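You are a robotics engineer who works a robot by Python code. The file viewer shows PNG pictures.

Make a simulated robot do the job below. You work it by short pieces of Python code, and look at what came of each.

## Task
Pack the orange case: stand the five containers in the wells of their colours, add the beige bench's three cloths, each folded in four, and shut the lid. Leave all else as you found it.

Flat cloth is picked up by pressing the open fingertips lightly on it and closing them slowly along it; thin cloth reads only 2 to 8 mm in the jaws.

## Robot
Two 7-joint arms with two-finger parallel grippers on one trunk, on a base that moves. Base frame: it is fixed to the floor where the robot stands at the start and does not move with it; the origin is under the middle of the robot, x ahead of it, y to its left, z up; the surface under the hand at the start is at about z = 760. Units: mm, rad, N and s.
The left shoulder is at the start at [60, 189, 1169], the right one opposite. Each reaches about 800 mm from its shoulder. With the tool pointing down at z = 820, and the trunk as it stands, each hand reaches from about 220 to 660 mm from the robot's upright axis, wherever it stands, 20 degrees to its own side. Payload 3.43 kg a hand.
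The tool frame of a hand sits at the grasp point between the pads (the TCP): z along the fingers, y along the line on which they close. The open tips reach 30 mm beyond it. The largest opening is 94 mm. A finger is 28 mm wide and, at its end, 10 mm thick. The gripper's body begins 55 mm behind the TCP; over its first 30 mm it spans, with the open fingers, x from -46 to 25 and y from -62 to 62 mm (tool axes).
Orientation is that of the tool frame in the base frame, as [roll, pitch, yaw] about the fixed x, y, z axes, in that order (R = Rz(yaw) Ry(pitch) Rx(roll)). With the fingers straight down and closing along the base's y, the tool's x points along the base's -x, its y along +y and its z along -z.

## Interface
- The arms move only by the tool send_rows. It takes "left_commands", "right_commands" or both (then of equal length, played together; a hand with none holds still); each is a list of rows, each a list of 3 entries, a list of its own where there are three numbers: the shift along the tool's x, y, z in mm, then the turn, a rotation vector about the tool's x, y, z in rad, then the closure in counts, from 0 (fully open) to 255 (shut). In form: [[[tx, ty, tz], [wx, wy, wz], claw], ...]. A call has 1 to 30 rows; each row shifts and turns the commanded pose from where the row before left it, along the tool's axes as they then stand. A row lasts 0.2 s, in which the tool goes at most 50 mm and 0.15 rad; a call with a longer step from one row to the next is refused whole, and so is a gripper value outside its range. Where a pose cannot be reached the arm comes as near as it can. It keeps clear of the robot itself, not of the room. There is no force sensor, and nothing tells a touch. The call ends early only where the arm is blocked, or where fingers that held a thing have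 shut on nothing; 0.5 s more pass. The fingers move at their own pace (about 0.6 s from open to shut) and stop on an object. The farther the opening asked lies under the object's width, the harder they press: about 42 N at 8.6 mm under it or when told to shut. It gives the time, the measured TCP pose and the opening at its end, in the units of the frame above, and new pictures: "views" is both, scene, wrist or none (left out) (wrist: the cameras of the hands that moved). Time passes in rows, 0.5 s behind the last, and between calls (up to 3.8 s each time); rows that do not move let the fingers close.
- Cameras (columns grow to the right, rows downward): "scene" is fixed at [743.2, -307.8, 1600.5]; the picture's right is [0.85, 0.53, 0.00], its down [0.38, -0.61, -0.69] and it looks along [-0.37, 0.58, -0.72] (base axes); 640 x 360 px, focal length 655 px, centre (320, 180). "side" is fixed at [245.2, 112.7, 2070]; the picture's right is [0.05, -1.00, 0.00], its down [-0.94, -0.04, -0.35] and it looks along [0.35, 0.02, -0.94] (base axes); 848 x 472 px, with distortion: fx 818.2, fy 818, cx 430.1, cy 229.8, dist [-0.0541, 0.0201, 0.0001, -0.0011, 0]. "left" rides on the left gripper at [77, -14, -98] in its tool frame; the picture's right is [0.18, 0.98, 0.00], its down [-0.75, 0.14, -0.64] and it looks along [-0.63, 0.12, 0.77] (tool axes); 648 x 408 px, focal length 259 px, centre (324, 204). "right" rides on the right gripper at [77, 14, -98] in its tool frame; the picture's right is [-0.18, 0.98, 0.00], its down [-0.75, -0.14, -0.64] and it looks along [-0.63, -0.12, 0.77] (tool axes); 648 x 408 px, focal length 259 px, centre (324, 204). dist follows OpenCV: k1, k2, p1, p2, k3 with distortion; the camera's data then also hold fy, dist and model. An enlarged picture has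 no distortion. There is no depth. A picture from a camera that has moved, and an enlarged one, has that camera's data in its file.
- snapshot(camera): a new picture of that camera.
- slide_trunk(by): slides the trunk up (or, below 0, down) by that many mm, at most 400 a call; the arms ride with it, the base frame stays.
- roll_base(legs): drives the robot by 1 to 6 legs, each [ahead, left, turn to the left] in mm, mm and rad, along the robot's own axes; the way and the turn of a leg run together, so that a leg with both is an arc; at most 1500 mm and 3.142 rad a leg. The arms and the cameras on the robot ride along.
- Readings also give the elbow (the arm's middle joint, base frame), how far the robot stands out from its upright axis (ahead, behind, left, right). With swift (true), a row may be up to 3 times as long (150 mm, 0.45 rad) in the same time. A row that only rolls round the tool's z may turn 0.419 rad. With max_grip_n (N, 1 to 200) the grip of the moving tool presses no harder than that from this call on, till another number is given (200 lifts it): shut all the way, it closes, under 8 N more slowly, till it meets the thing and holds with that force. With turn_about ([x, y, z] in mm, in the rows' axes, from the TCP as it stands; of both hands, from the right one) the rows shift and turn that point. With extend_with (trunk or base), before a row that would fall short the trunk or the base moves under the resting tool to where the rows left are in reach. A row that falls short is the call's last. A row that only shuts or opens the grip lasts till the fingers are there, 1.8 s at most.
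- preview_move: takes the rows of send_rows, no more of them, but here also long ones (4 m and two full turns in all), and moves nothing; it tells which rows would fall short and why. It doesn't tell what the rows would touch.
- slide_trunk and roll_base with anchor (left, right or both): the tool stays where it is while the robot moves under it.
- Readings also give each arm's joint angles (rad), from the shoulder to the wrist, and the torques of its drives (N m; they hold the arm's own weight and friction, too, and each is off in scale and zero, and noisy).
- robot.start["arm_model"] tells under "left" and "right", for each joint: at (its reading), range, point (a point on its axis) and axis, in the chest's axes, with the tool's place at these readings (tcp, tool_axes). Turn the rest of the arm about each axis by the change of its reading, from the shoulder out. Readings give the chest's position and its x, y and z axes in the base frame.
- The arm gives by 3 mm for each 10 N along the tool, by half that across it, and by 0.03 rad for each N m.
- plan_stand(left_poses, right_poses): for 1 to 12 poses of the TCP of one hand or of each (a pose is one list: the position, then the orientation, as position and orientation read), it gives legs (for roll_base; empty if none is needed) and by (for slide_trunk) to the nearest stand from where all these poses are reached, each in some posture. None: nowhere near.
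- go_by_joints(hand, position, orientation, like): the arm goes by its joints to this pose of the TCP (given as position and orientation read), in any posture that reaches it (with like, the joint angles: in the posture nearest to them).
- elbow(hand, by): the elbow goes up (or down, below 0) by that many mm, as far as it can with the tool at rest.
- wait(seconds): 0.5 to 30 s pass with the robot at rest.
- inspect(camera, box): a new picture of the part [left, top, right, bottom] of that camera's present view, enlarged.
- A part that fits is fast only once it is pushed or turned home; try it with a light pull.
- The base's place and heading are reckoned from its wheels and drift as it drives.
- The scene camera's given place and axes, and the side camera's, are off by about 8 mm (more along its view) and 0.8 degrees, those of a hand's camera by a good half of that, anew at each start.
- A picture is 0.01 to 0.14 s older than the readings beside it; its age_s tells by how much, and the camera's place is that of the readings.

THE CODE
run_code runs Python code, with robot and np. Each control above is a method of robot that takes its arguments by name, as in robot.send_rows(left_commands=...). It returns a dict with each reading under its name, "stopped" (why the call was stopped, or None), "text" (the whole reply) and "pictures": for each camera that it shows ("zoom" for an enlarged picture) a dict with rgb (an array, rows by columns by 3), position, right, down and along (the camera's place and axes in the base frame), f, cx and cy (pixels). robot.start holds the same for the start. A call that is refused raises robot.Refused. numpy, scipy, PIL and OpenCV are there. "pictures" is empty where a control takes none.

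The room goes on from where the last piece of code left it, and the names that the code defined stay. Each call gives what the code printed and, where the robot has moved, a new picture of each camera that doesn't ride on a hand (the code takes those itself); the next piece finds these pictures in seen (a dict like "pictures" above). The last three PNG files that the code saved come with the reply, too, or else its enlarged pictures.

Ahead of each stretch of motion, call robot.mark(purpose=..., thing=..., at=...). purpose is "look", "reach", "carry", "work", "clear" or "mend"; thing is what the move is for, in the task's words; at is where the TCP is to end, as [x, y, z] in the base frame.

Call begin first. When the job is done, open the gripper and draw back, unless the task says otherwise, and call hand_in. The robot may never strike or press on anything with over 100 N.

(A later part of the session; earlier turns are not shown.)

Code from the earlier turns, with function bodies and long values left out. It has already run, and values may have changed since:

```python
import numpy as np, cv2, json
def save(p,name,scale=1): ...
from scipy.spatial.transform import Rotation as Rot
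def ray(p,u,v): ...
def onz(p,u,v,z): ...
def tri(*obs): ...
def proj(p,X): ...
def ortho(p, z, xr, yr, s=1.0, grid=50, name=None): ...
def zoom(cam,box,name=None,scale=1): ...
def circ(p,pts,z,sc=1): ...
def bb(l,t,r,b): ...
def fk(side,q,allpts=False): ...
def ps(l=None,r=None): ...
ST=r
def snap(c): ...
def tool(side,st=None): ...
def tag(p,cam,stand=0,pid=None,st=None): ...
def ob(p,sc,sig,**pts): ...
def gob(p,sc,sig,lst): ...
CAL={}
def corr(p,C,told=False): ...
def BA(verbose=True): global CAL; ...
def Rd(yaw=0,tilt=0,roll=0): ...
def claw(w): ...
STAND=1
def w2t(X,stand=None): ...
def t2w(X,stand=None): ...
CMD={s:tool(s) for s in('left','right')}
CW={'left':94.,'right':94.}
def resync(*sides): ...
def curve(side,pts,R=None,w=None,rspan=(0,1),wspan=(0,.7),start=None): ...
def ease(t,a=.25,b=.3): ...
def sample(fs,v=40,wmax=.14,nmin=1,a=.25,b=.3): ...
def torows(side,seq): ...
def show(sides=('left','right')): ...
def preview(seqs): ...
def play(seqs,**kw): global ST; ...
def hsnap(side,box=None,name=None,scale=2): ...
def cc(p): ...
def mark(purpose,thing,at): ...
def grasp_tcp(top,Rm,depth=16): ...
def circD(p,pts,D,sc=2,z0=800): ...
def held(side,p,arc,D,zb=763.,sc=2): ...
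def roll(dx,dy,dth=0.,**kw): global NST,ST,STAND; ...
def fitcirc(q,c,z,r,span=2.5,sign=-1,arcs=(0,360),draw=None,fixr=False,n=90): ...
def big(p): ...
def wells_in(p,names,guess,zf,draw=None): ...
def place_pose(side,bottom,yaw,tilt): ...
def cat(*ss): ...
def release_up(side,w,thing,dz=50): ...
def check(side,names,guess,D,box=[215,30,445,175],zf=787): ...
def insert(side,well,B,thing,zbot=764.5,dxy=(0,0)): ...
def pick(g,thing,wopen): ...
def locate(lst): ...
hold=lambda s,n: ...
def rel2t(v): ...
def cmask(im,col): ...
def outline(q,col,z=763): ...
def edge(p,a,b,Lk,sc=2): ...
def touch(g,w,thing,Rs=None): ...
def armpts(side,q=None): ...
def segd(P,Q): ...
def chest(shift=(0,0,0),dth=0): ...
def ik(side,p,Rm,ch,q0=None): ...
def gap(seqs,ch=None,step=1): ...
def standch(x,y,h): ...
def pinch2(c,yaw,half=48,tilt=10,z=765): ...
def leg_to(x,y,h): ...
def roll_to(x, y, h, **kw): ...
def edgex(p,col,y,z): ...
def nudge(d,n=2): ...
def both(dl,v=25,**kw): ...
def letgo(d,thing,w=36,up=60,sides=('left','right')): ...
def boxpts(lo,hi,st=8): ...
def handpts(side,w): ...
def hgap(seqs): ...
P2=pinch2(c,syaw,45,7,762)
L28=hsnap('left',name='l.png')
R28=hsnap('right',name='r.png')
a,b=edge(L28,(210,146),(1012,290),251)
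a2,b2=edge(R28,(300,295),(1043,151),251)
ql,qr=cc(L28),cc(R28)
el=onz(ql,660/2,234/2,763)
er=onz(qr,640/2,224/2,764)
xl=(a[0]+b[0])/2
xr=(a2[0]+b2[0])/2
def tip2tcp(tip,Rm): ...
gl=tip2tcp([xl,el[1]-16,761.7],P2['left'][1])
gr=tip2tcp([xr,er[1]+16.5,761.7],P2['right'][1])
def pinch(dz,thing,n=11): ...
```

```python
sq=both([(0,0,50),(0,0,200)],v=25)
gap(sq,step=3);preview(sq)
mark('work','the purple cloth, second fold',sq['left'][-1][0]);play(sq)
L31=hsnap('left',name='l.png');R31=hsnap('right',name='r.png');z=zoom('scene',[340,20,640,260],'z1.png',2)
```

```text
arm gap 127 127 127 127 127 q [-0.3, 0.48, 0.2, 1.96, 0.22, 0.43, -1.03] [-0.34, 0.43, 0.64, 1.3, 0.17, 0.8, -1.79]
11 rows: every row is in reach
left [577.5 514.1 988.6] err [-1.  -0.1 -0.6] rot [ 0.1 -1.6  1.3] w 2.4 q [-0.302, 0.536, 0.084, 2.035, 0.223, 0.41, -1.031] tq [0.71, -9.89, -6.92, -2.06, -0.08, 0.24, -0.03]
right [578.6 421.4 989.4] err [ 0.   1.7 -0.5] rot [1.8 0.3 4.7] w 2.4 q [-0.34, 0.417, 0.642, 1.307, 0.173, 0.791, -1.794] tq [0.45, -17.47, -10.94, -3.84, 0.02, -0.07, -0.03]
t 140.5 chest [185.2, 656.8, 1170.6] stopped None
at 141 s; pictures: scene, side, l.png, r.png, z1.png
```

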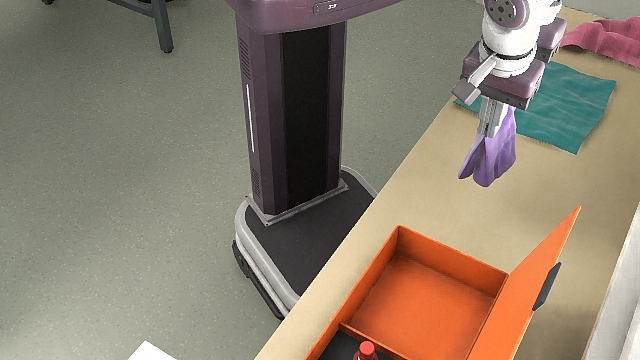

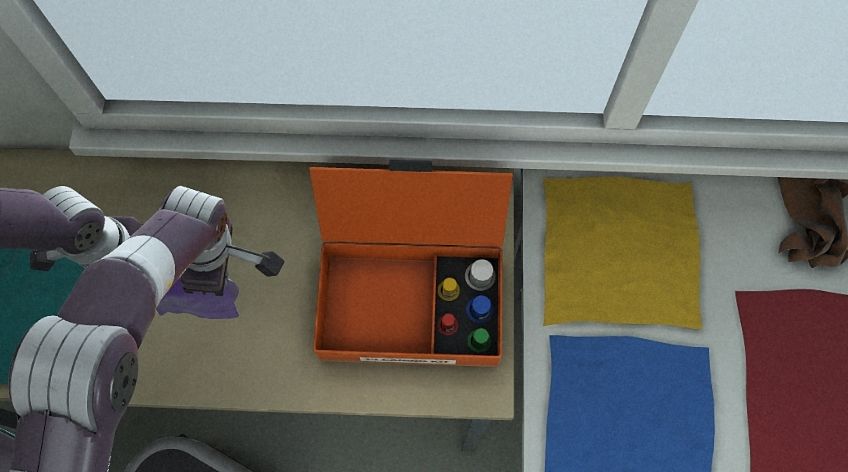

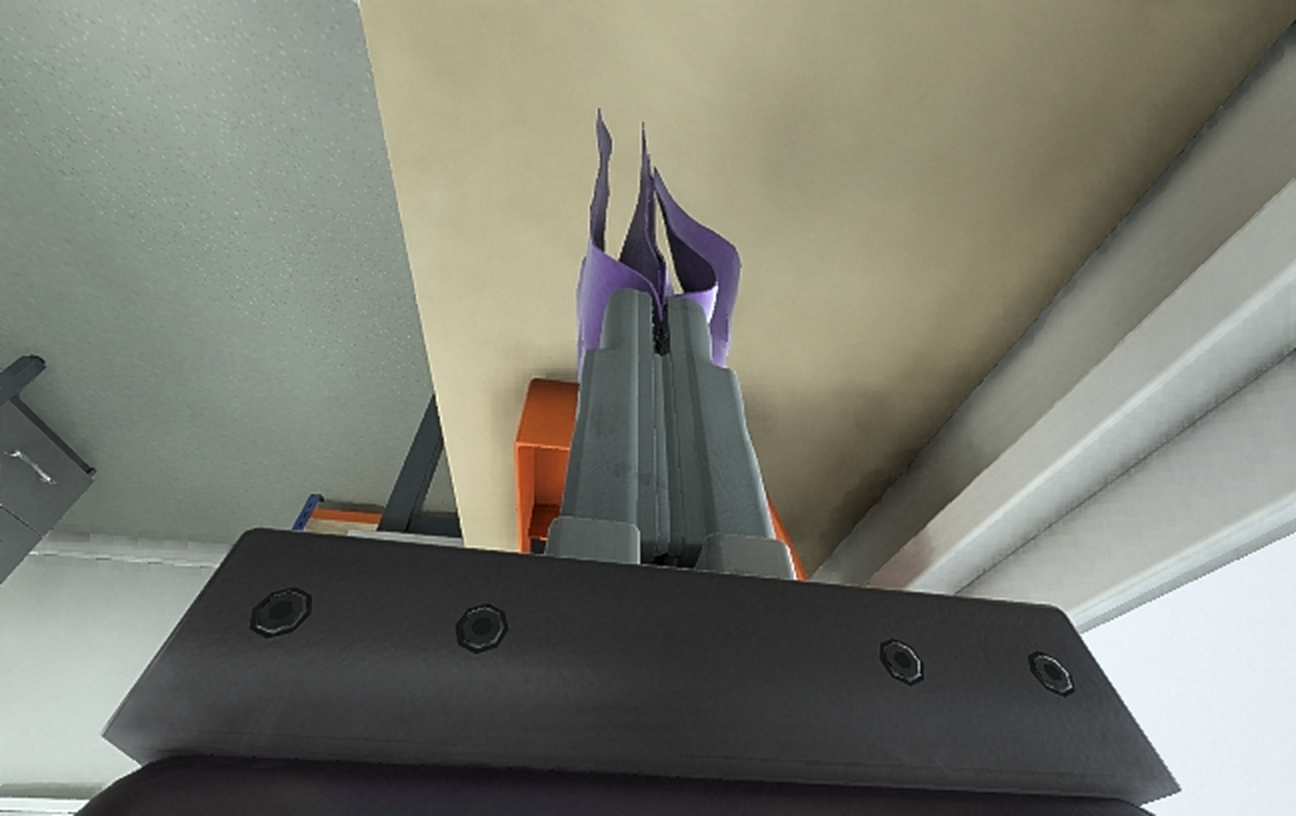

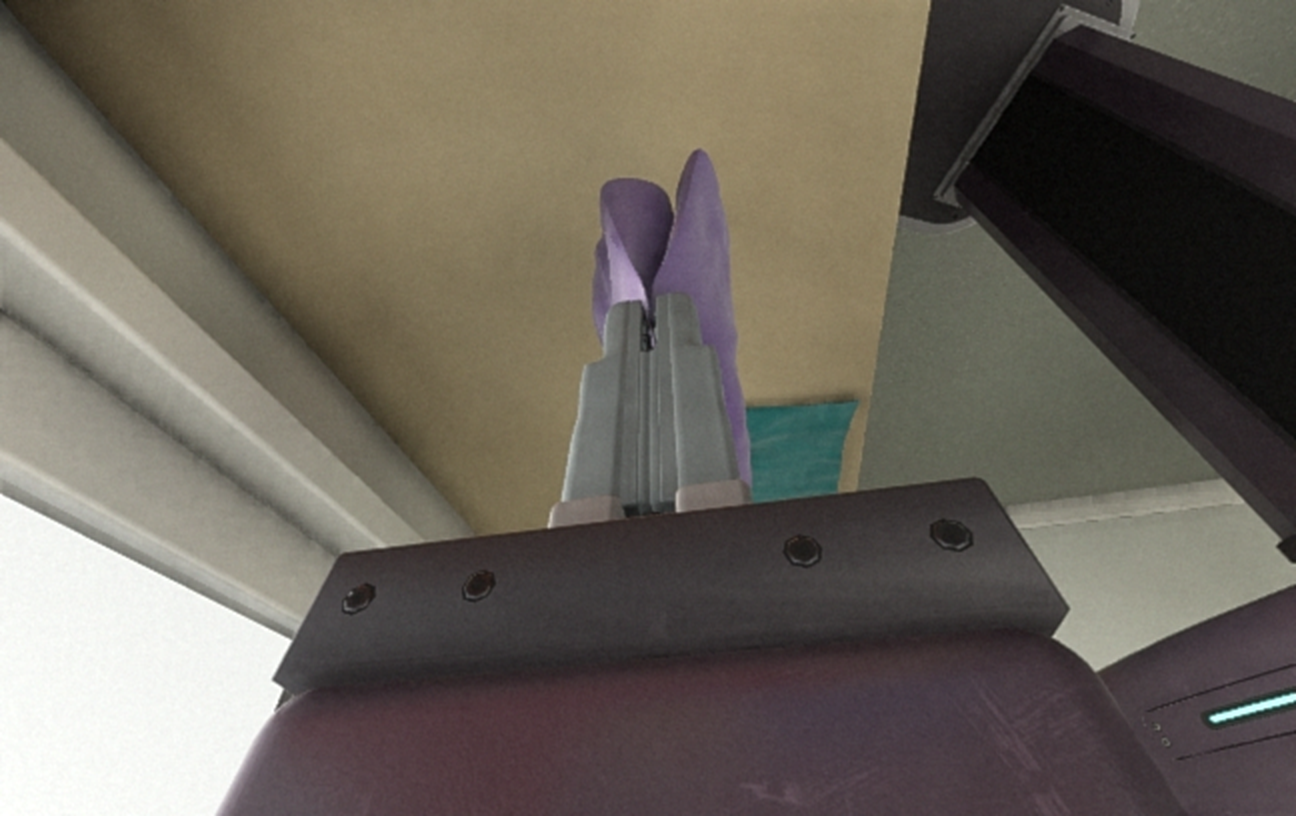

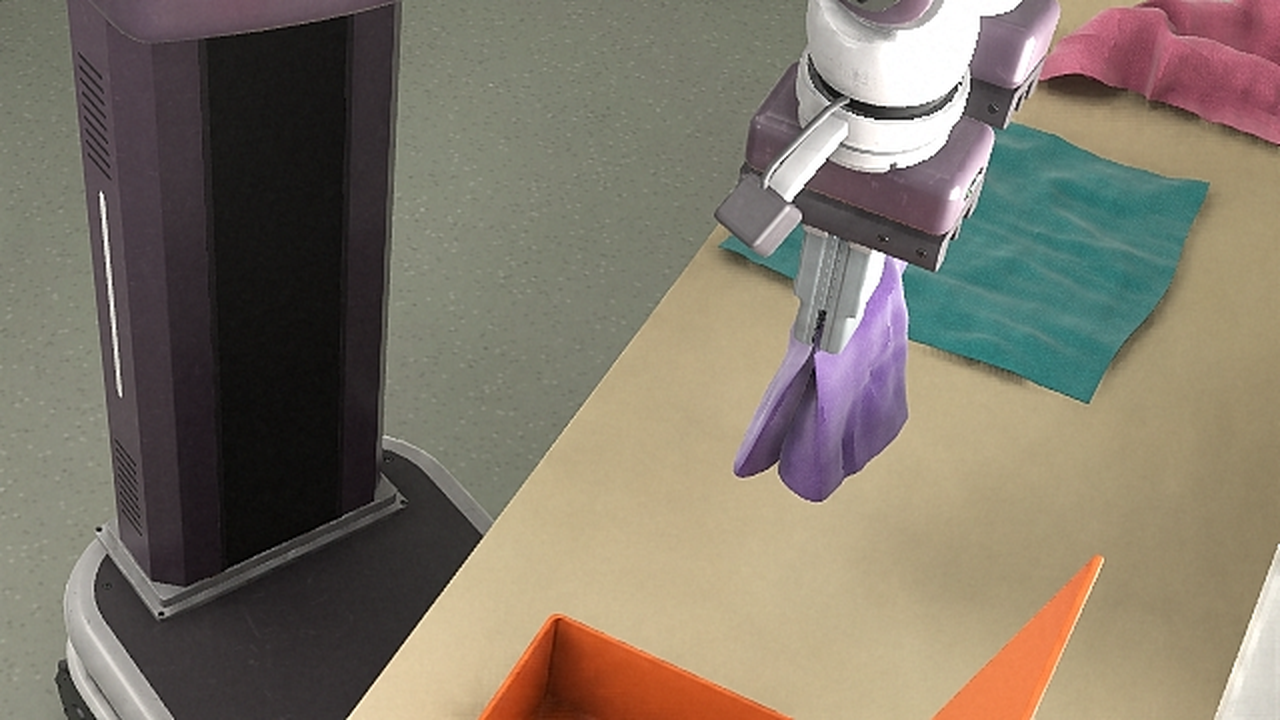

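```python
SC31=tag(z,'scene');qs=corr(SC31,CAL);qr=corr(R31,CAL);ql=corr(L31,CAL)
print('tips',t2w(CMD['right'][0]+30*CMD['right'][1][:,2]),t2w(CMD['left'][0]+30*CMD['left'][1][:,2]))
print('near half',tri((qs,738/2,472/2),(qr,700/2,150/2)));print('far half',tri((qs,812/2,498/2),(qr,625/2,180/2)))
for u,v in[(600,108),(644,122),(655,168)]:print(onz(ql,u/2,v/2,858))
for u,v in[(588,248),(740,258)]:print(onz(ql,u/2,v/2,925))
Lz=hsnap('left',[230,30,430,180],'l.png');Rz=hsnap('right',[230,50,430,200],'r.png');z=zoom('side',[130,230,290,340],'z1.png',1.3)
```

```text
tips [583.  427.9 960.1] [578.9 515.1 959.4]
near half (array([558.5, 418. , 855.5]), [0.2, 0.2])
far half (array([595. , 429.2, 845.9]), [2.0, 2.0])
[554.  537.8 858. ]
[570.6 536.  858. ]
[577.7 520.2 858. ]
[557.4 520.  925. ]
[603.6 524.9 925. ]
at 141 s; pictures: l.png, r.png, z1.png
```

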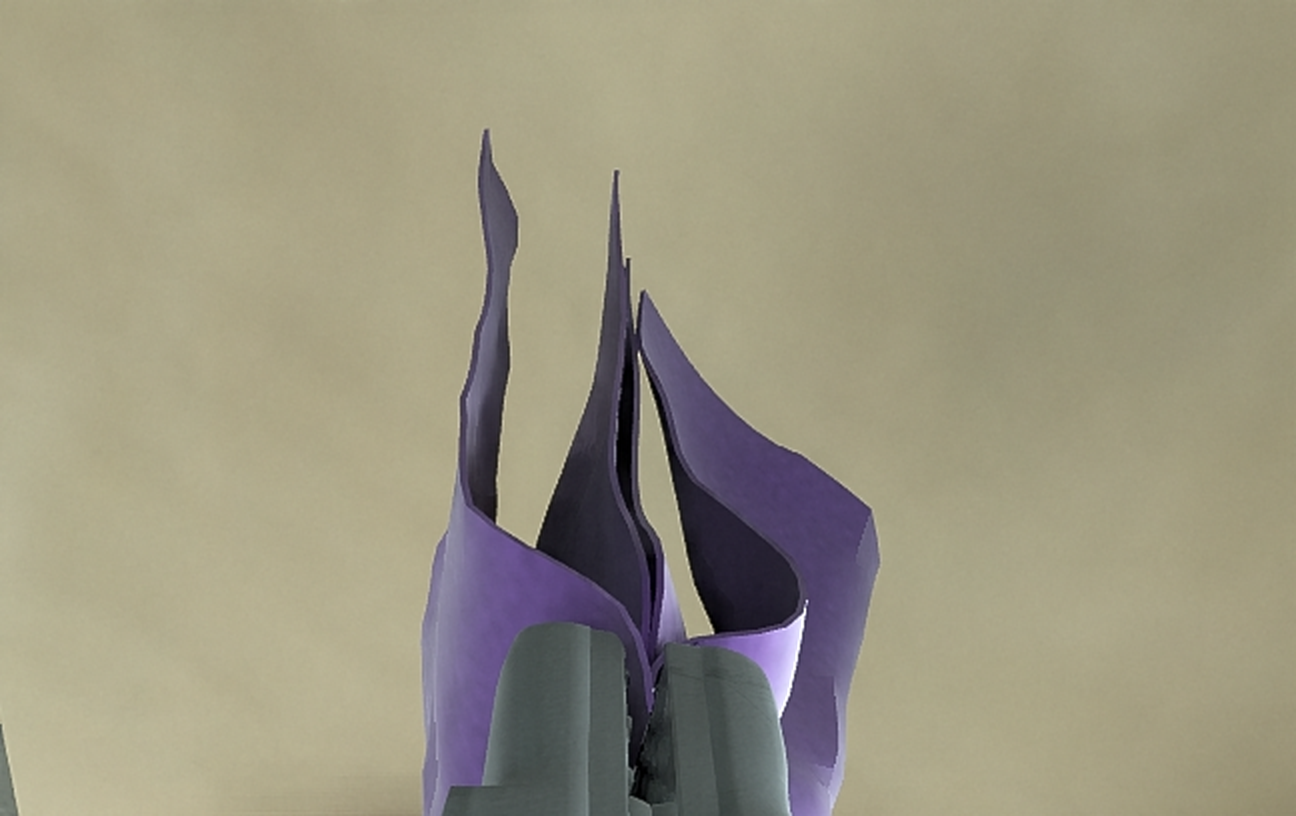

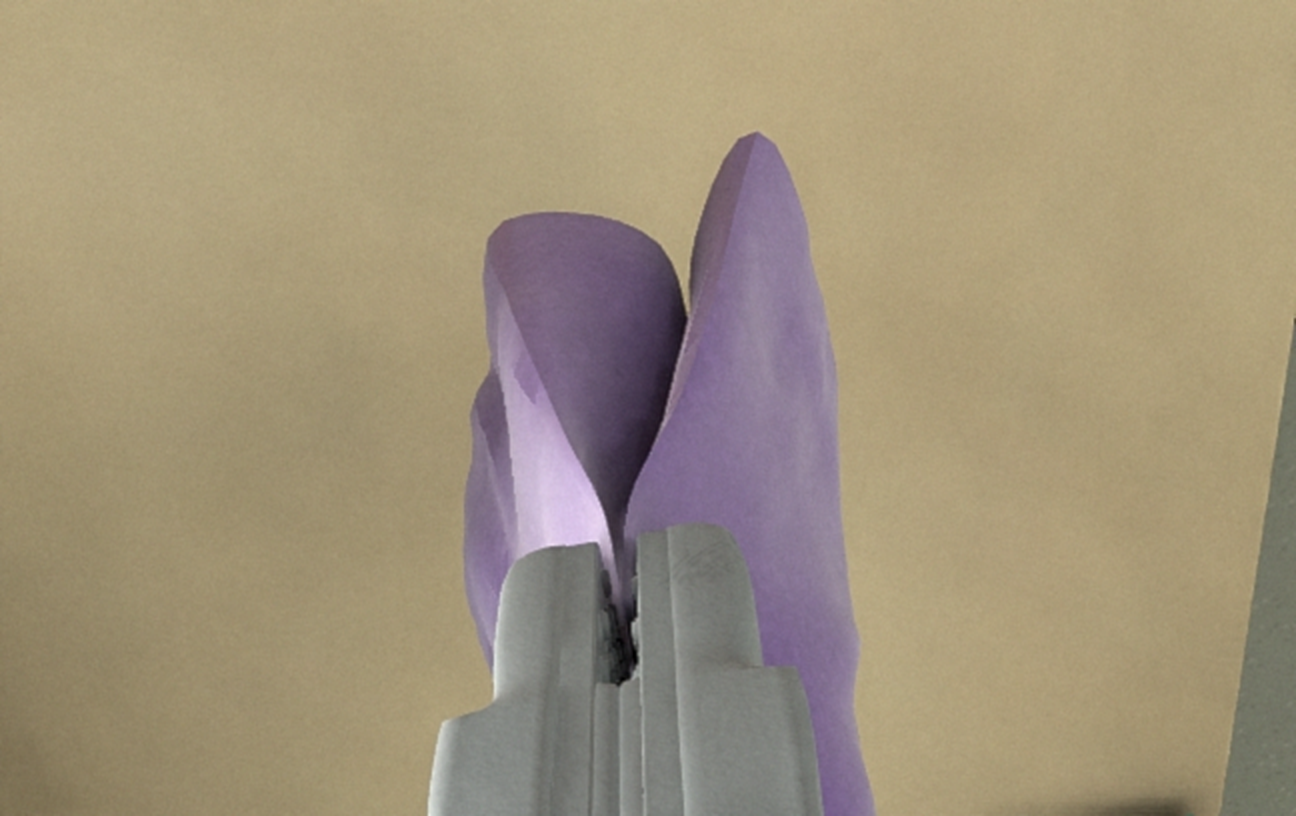

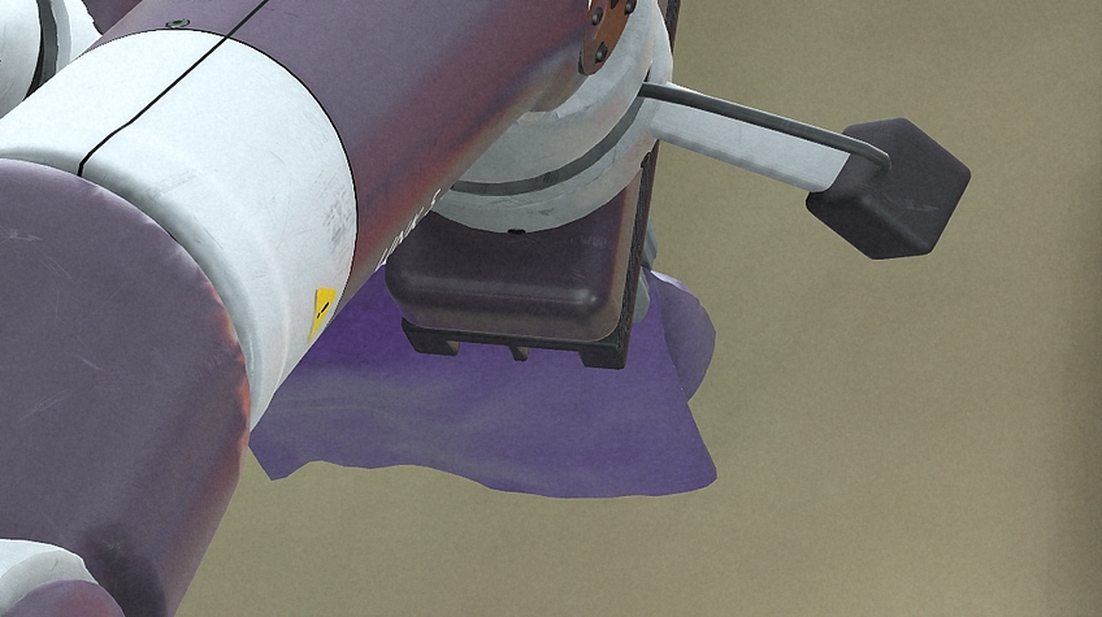

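```python
bx,by,bh=ST['robot x, y, heading']
d=w2t([605,213,0])-w2t([581,471.5,0]);print(d)
mark('carry','the purple cloth',CMD['left'][0]+d)
roll_to(bx+d[0],by+d[1],bh);show()
L32=hsnap('left',name='l.png');R32=hsnap('right',name='r.png')
```

```text
[  13.2 -259.3    0. ]
base [199.6 395.1  -0.5] stopped None t 143.1
heading -0.493
left [592.3 250.3 988.3] err [0. 0. 0.] rot [0. 0. 0.] w 2.4 q [-0.302, 0.539, 0.084, 2.033, 0.222, 0.41, -1.031] tq [0.54, -10.14, -6.49, -1.92, -0.07, 0.02, -0.06]
right [592.2 157.4 989.1] err [0. 0. 0.] rot [0. 0. 0.] w 2.4 q [-0.34, 0.415, 0.644, 1.311, 0.173, 0.789, -1.796] tq [0.03, -18.63, -10.67, -3.43, 0.04, -0.08, -0.01]
t 143.1 chest [200.0, 394.1, 1170.6] stopped None
at 144 s; pictures: scene, side, l.png, r.png
```

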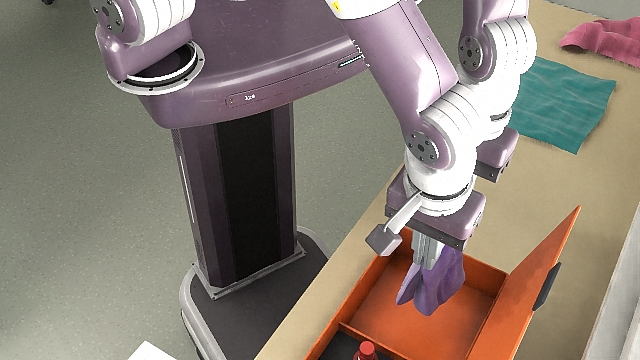

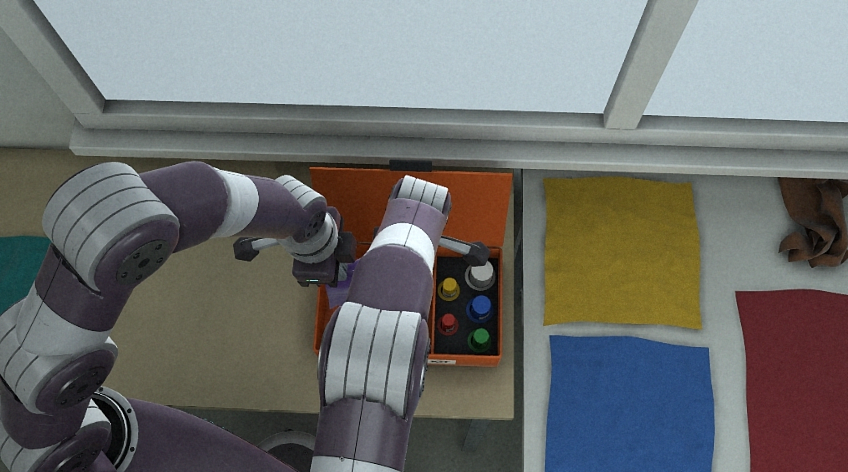

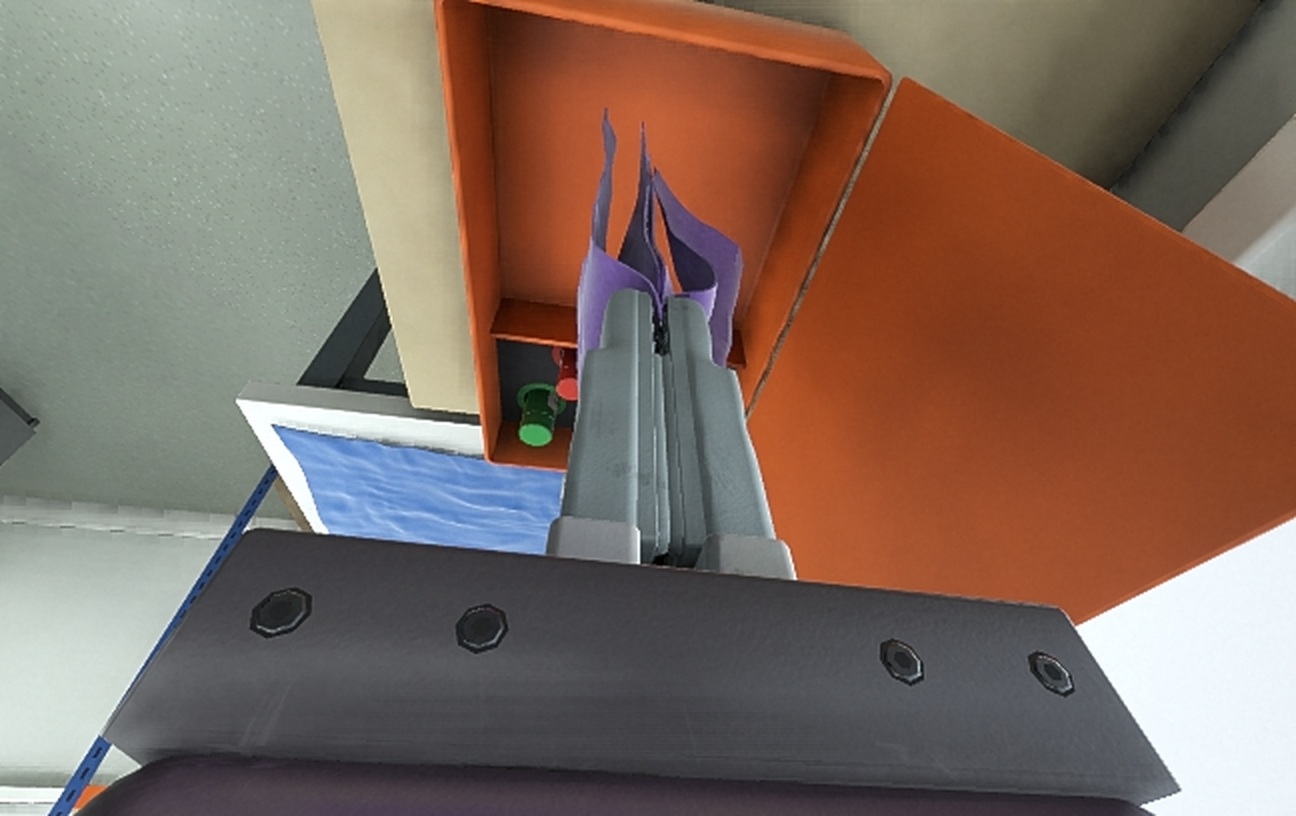

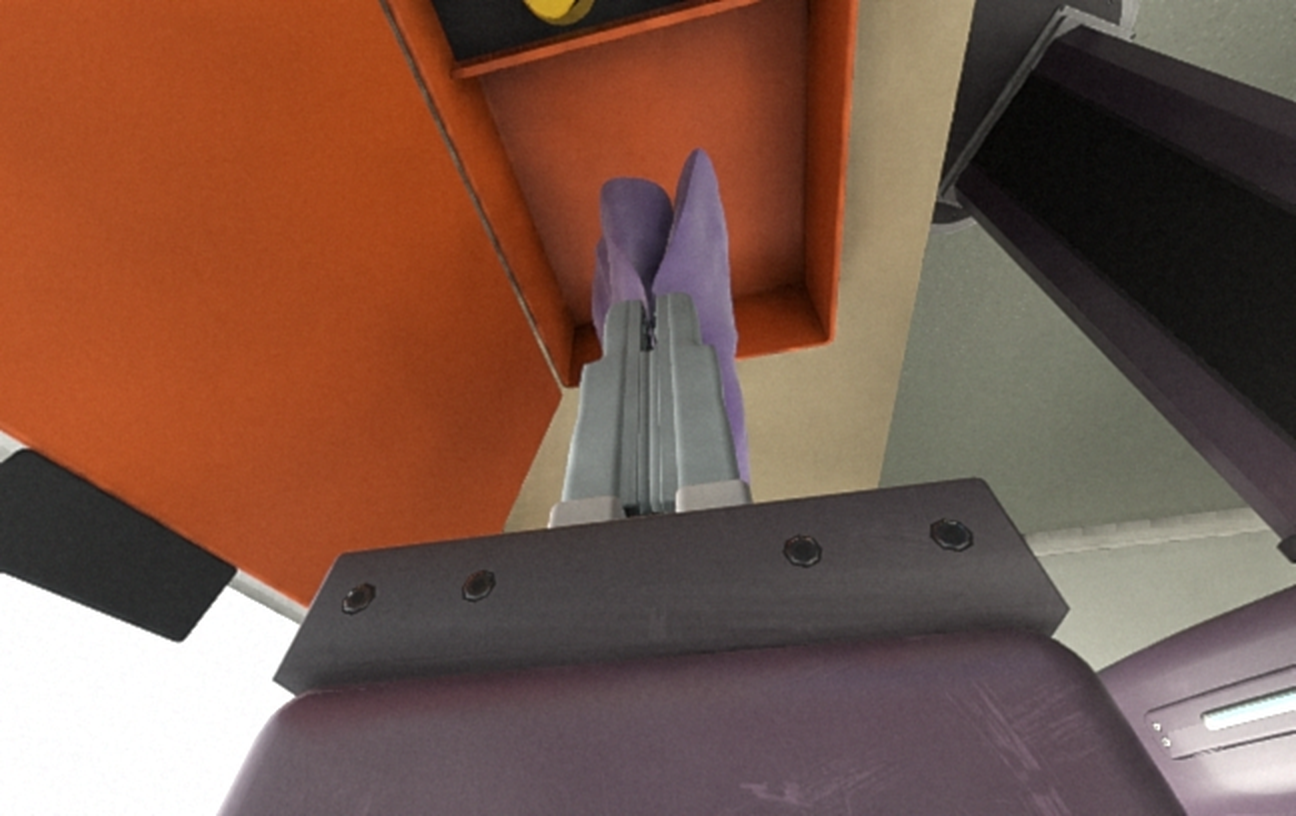

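```python
locate([(L32,2,'lidHL',904,77),(L32,2,'lidHR',747,422),(L32,2,'bNR',411,404),(L32,2,'wGreen',539,400),(R32,2,'lidHL',562,392),(R32,2,'divF',453,72)])
for p,l in((L32,[(437,0),(891,74),(485,460)]),(R32,[(832,342),(565,386)])):print([onz(corr(p,CAL),u/2,v/2,832) for u,v in l])
tipof=lambda s:CMD[s][0]+30*CMD[s][1][:,2]
print('tips',t2w(tipof('left')),t2w(tipof('right')))
def pairpath(keys,v=18,a=.2,b=.25,w=0.):
    """keys: (x,y,z of the mid-tip in the world, lean deg); the pair moves as one body, squared to the case"""
    M0=(tipof('left')+tipof('right'))/2;d=tipof('left')-tipof('right')
    psi=-CAL['st_%s'%STAND][2]-np.arctan2(-d[0],d[1]);ax=Rot.from_rotvec([0,0,-CAL['st_%s'%STAND][2]]).apply([0,1,0])
    P=np.array([np.r_[M0,0,0]]+[np.r_[w2t(k[:3]),k[3],1] for k in keys])
    for _ in range(4):
        if len(P)<3:break
        Q=[P[0]]
        for i in range(len(P)-1):
            if i>0:Q.append(.75*P[i]+.25*P[i+1])
            if i<len(P)-2:Q.append(.25*P[i]+.75*P[i+1])
        P=np.array(Q+[P[-1]])
    dd=np.r_[0,np.cumsum(np.linalg.norm(np.diff(P[:,:3],axis=0),axis=1)+1e-9)];dd/=dd[-1]
    def mk(s):
        p0,R0=CMD[s]
        def f(t):
            k=np.array([np.interp(t,dd,P[:,j]) for j in range(5)]);G=(Rot.from_rotvec(-ax*np.radians(k[3]))*Rot.from_rotvec([0,0,psi*k[4]])).as_matrix()
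            return k[:3]+G@(p0-M0),G@R0,w
        return f
    return sample({s:mk(s) for s in CMD},v=v,a=a,b=b)
keys=[(650,213,935,8),(655,213,895,9),(673,213,880,9),(673,213,871,9)]
sq=pairpath(keys,v=20)
sv=dict(CMD)
for s in CMD:CMD[s]=sq[s][-1][:2]
sq2=pairpath([(640,213,866,0),(610,213,851,-2),(580,213,821,-5),(554,213,776,-9)],v=15)
CMD.update(sv)
full={s:sq[s]+sq2[s] for s in sq};hgap(full);gap(full,step=3);preview(full)
```

```text
stand 7 [7.3 0.1] 0.0216 res [  1.5  -6.8 -12.1  32.9   2.7   1.7   2.7  -0.5   0.9   0.7  -1.6   2.8] true base [206.9 395.2   0. ] -0.47136412867925387
[array([515.8, 297.7, 832. ]), array([688.7, 300.6, 832. ]), array([511.2,  20.7, 832. ])]
[array([515.4, 300.8, 832. ]), array([689.9, 299. , 832. ])]
tips [602.5 255.3 958.5] [604.7 169.8 959.3]
hand gap 15 15 15 15 15 15 15 15 15 15 15 15 15 15 15 15 15 15 15 15 15
case gap 88 74 61 50 43 31 19 17 21 31 42 39 35 32 30 29 27 25 24 23 21
arm gap 125 125 125 125 125 125 125 125 q [-0.4, 1.11, 0.0, 2.05, -0.62, -0.14, -0.14] [-0.32, 0.71, 0.87, 1.22, 0.35, 0.36, -1.99]
21 rows: every row is in reach
at 144 s; pictures: scene, side
```

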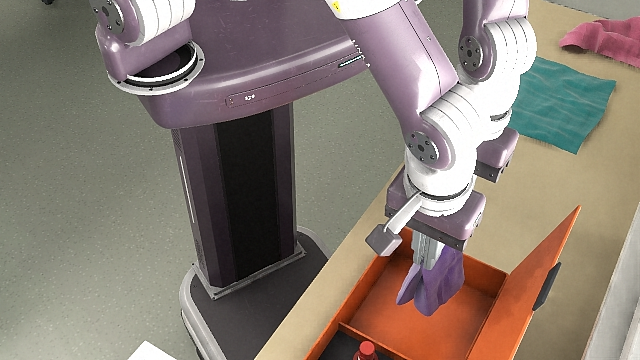

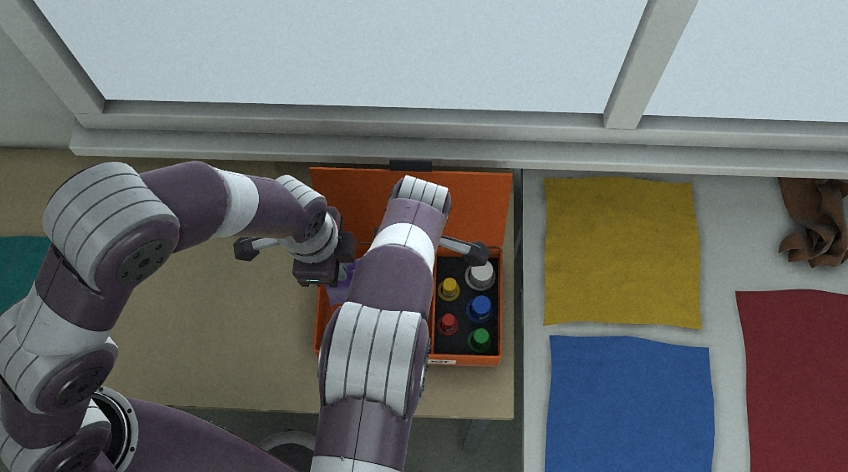

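```python
locate([(L32,2,'lidHL',904,77),(L32,2,'bNR',411,404),(L32,2,'wGreen',539,400),(R32,2,'lidHL',562,392),(R32,2,'divF',453,72)])
for p,l in((L32,[(437,0),(891,74),(485,460)]),(R32,[(832,342),(565,386)])):print([onz(corr(p,CAL),u/2,v/2,832) for u,v in l])
sq=pairpath(keys,v=20);hgap(sq)
mark('carry','the purple cloth',sq['left'][-1][0]);play(sq)
L33=hsnap('left',[180,0,480,220],'l.png');R33=hsnap('right',[180,0,480,220],'r.png')
```

```text
stand 7 [ 5.  -5.6] 0.04 res [ 0.2 -1.9 -0.5  0.8  0.2 -0.6 -0.4 -0.8 -0.6 -1.7] true base [204.6 389.5   0. ] -0.4530217467497019
[array([515.2, 297.6, 832. ]), array([688. , 303.7, 832. ]), array([515.7,  20.6, 832. ])]
[array([514.8, 300.7, 832. ]), array([689.2, 302.1, 832. ])]
hand gap 15 15 15 15 15 15 15 15
case gap 87 74 60 50 43 31 19 17
left [657.9 246.9 900.7] err [-0.2  0.3  0.6] rot [-1.3 -1.1  3.1] w 2.1 q [-0.241, 0.798, 0.152, 1.85, -0.026, 0.147, -0.915] tq [0.39, -11.39, -7.18, -2.09, -0.12, -0.28, -0.01]
right [653.3 154.6 901.3] err [-0.5  0.8  0.5] rot [1.6 1.9 0.9] w 2.4 q [-0.344, 0.696, 0.665, 1.098, 0.274, 0.548, -1.861] tq [0.28, -20.55, -11.15, -3.6, 0.07, -0.13, 0.03]
t 146.3 chest [199.9, 395.0, 1170.5] stopped None
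at 146 s; pictures: scene, side, l.png, r.png
```

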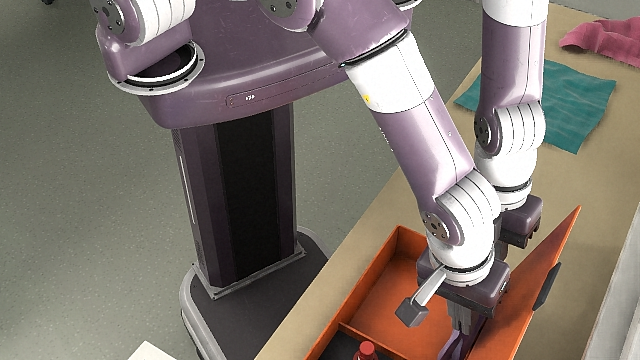

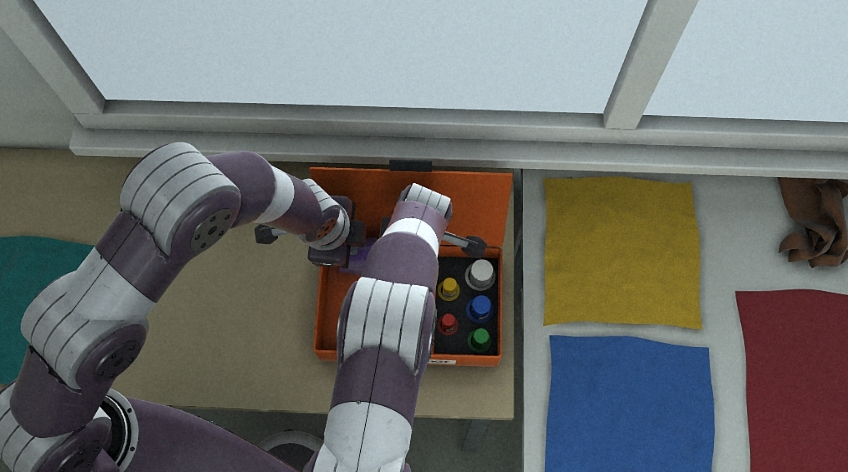

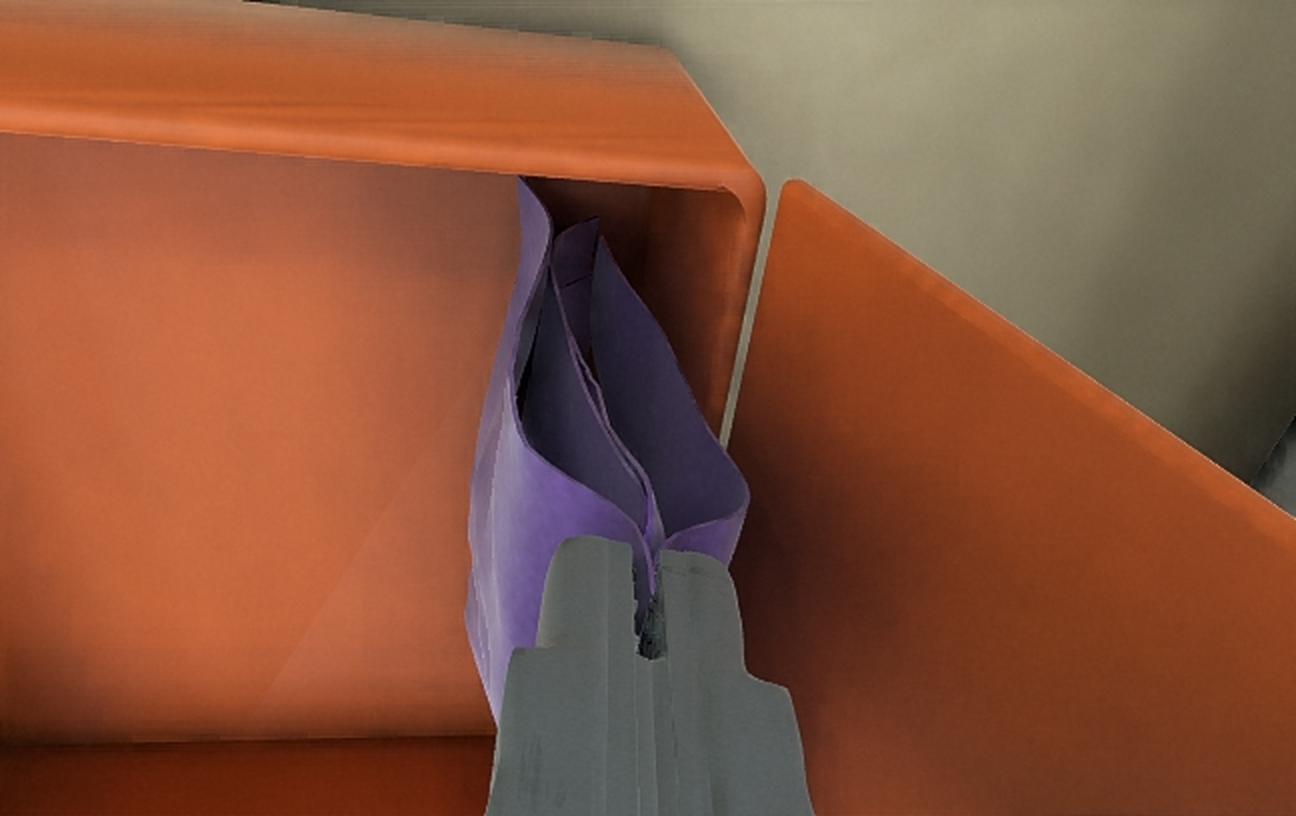

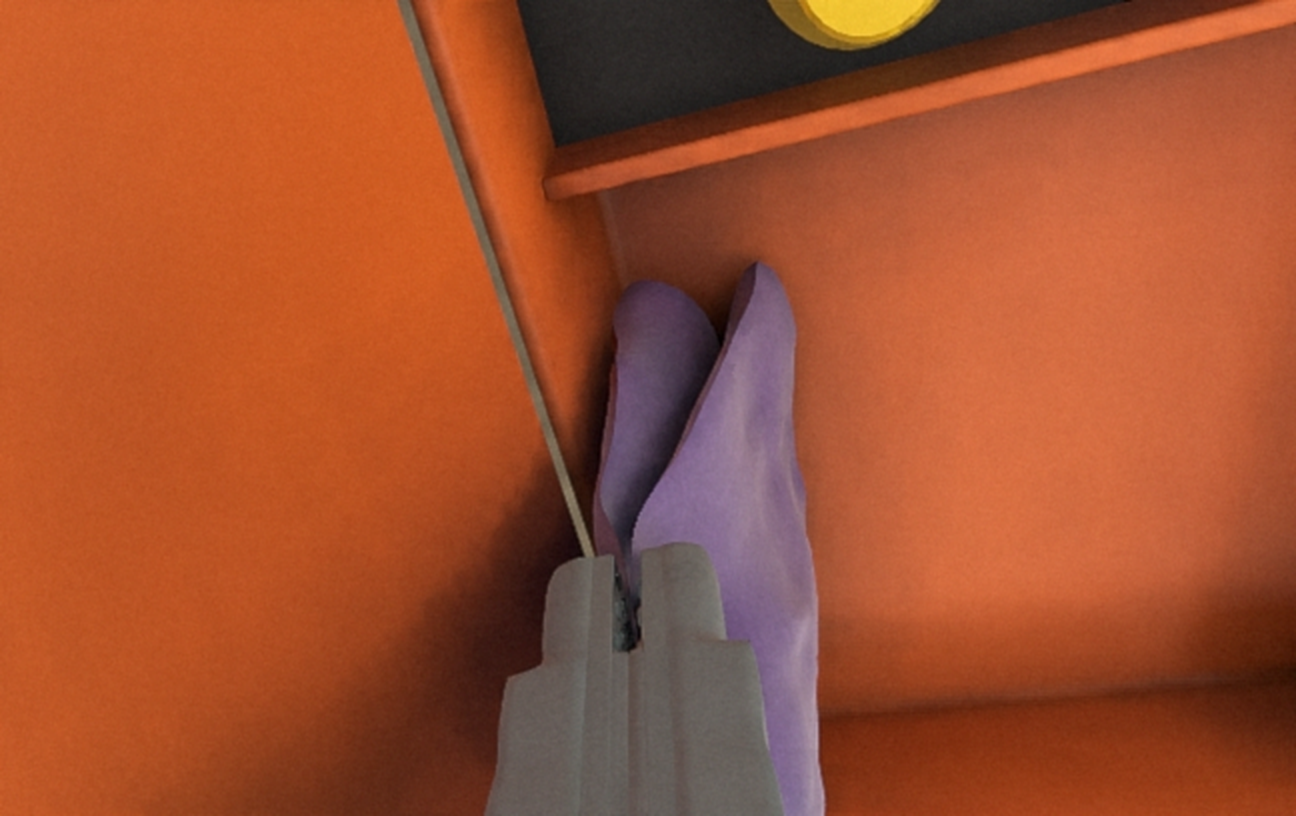

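```python
sq=pairpath([(640,213,866,0),(610,213,851,-2),(580,213,821,-5),(555,213,777,-9)],v=14);hgap(sq)
mark('carry','the purple cloth',sq['left'][-1][0]);play(sq)
L34=hsnap('left',name='l.png');R34=hsnap('right',name='r.png');z=zoom('side',[300,230,450,370],'z1.png',1.3)
```

```text
hand gap 15 15 15 15 15 15 15 15 15 15 15 15 15 15
case gap 21 30 42 40 37 33 31 29 28 27 25 24 23 22
left [548.9 250.4 807.1] err [ 4.2 -0.7  0.7] rot [ -4.2 -19.5   2.8] w 2.4 q [-0.4, 0.621, 0.885, 1.482, -2.21, -0.087, 1.442] tq [0.36, -9.63, -6.45, -0.82, -0.01, 0.11, -0.07]
right [540.6 158.6 807.1] err [-0.1  0.3 -0.1] rot [ 2.6 -1.5 -1.8] w 2.4 q [-0.318, 0.709, 0.846, 1.264, 0.374, 0.353, -2.004] tq [0.81, -17.82, -8.79, -2.28, 0.01, -0.1, 0.0]
t 150.0 chest [199.5, 394.7, 1168.0] stopped None
at 150 s; pictures: scene, side, l.png, r.png, z1.png
```

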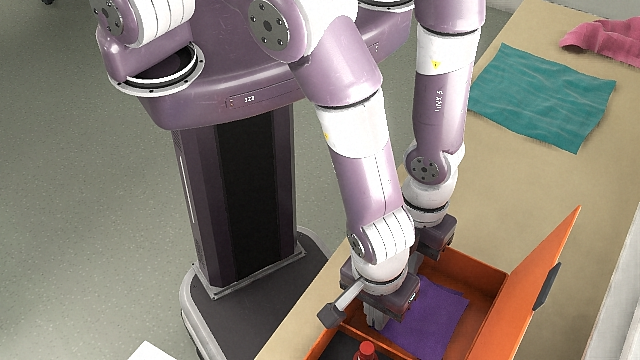

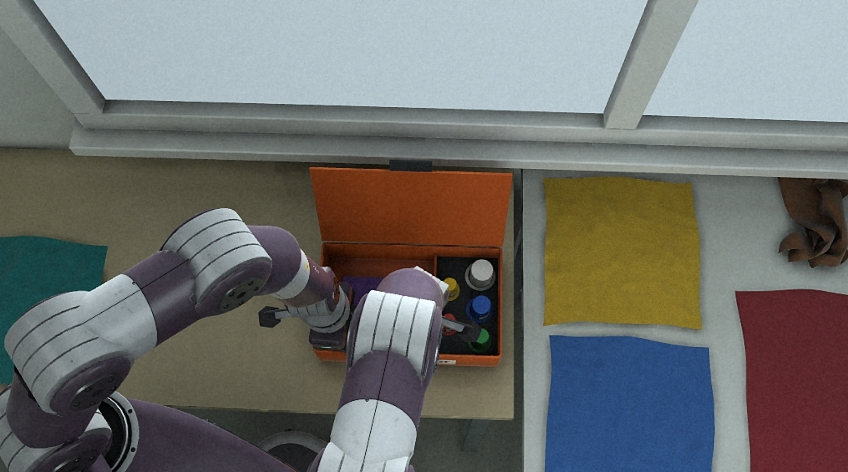

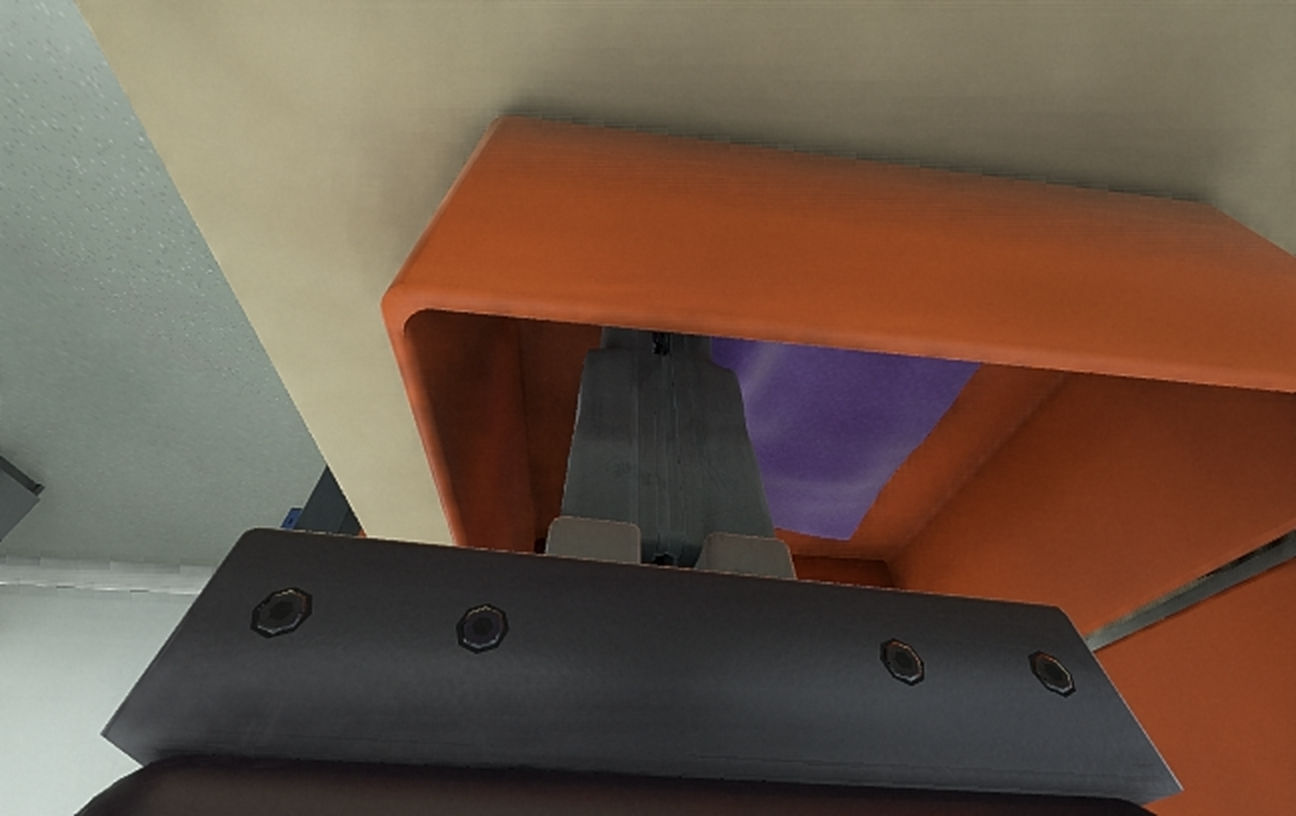

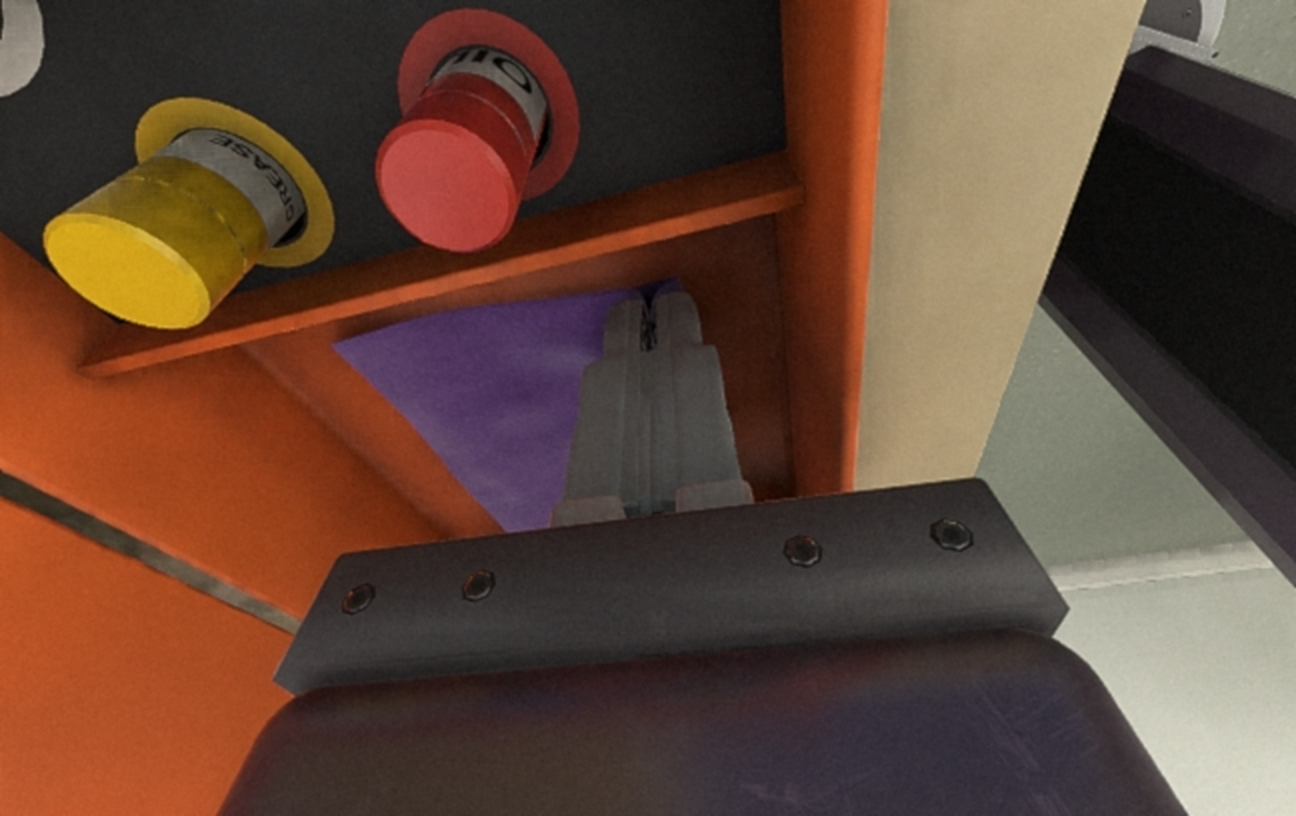

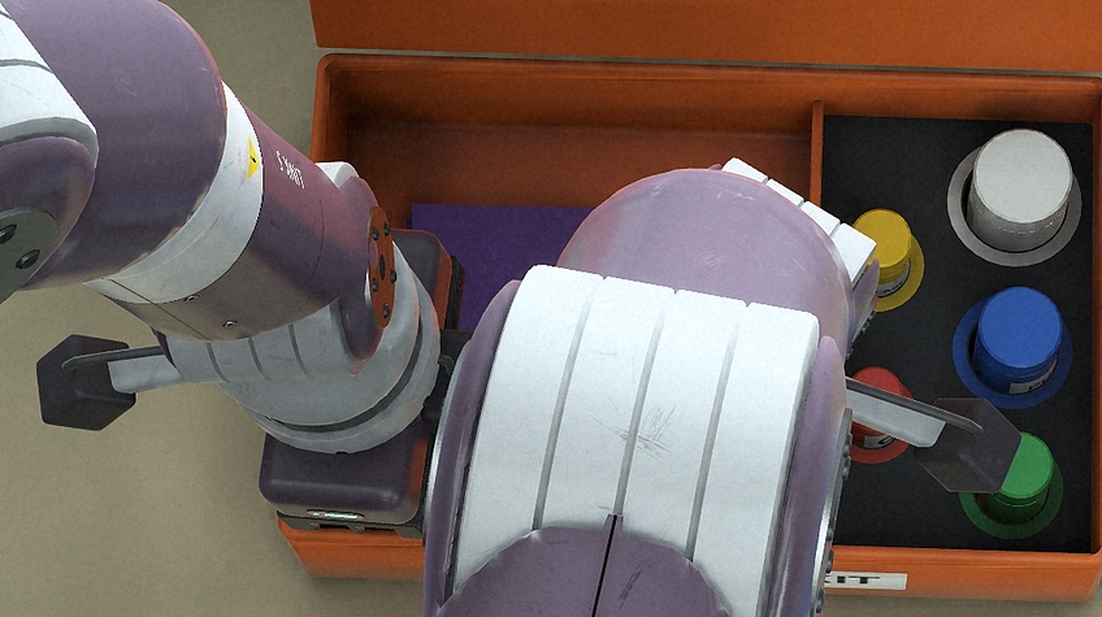

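```python
def letgo_seq(d,w,up,ease_=6):
    d=np.array(d,float);prof=[(.4,.5,.5),(.8,1.5,1),(1,4,1),(1,10,1),(1,22,1),(.9,40,1),(.6,up*.75,1),(.3,up*.95,1),(.3,up,1)]
    return {s:[(CMD[s][0]+d*a*ease_+(0,0,h),CMD[s][1],w*k) for a,h,k in prof] for s in CMD}
sq=letgo_seq((-1,0,0),18,90);hgap(sq);gap(sq,step=2);preview(sq)
```

```text
hand gap 15 15 15 15 15 15 15 15 15
case gap 15 9 8 8 8 13 19 34 37
arm gap 125 125 125 125 125 q [-0.4, 0.58, 0.42, 1.94, -2.52, -0.15, 1.76] [-0.32, 0.46, 0.79, 1.45, 0.27, 0.48, -1.89]
9 rows: every row is in reach
at 150 s; pictures: scene, side
```

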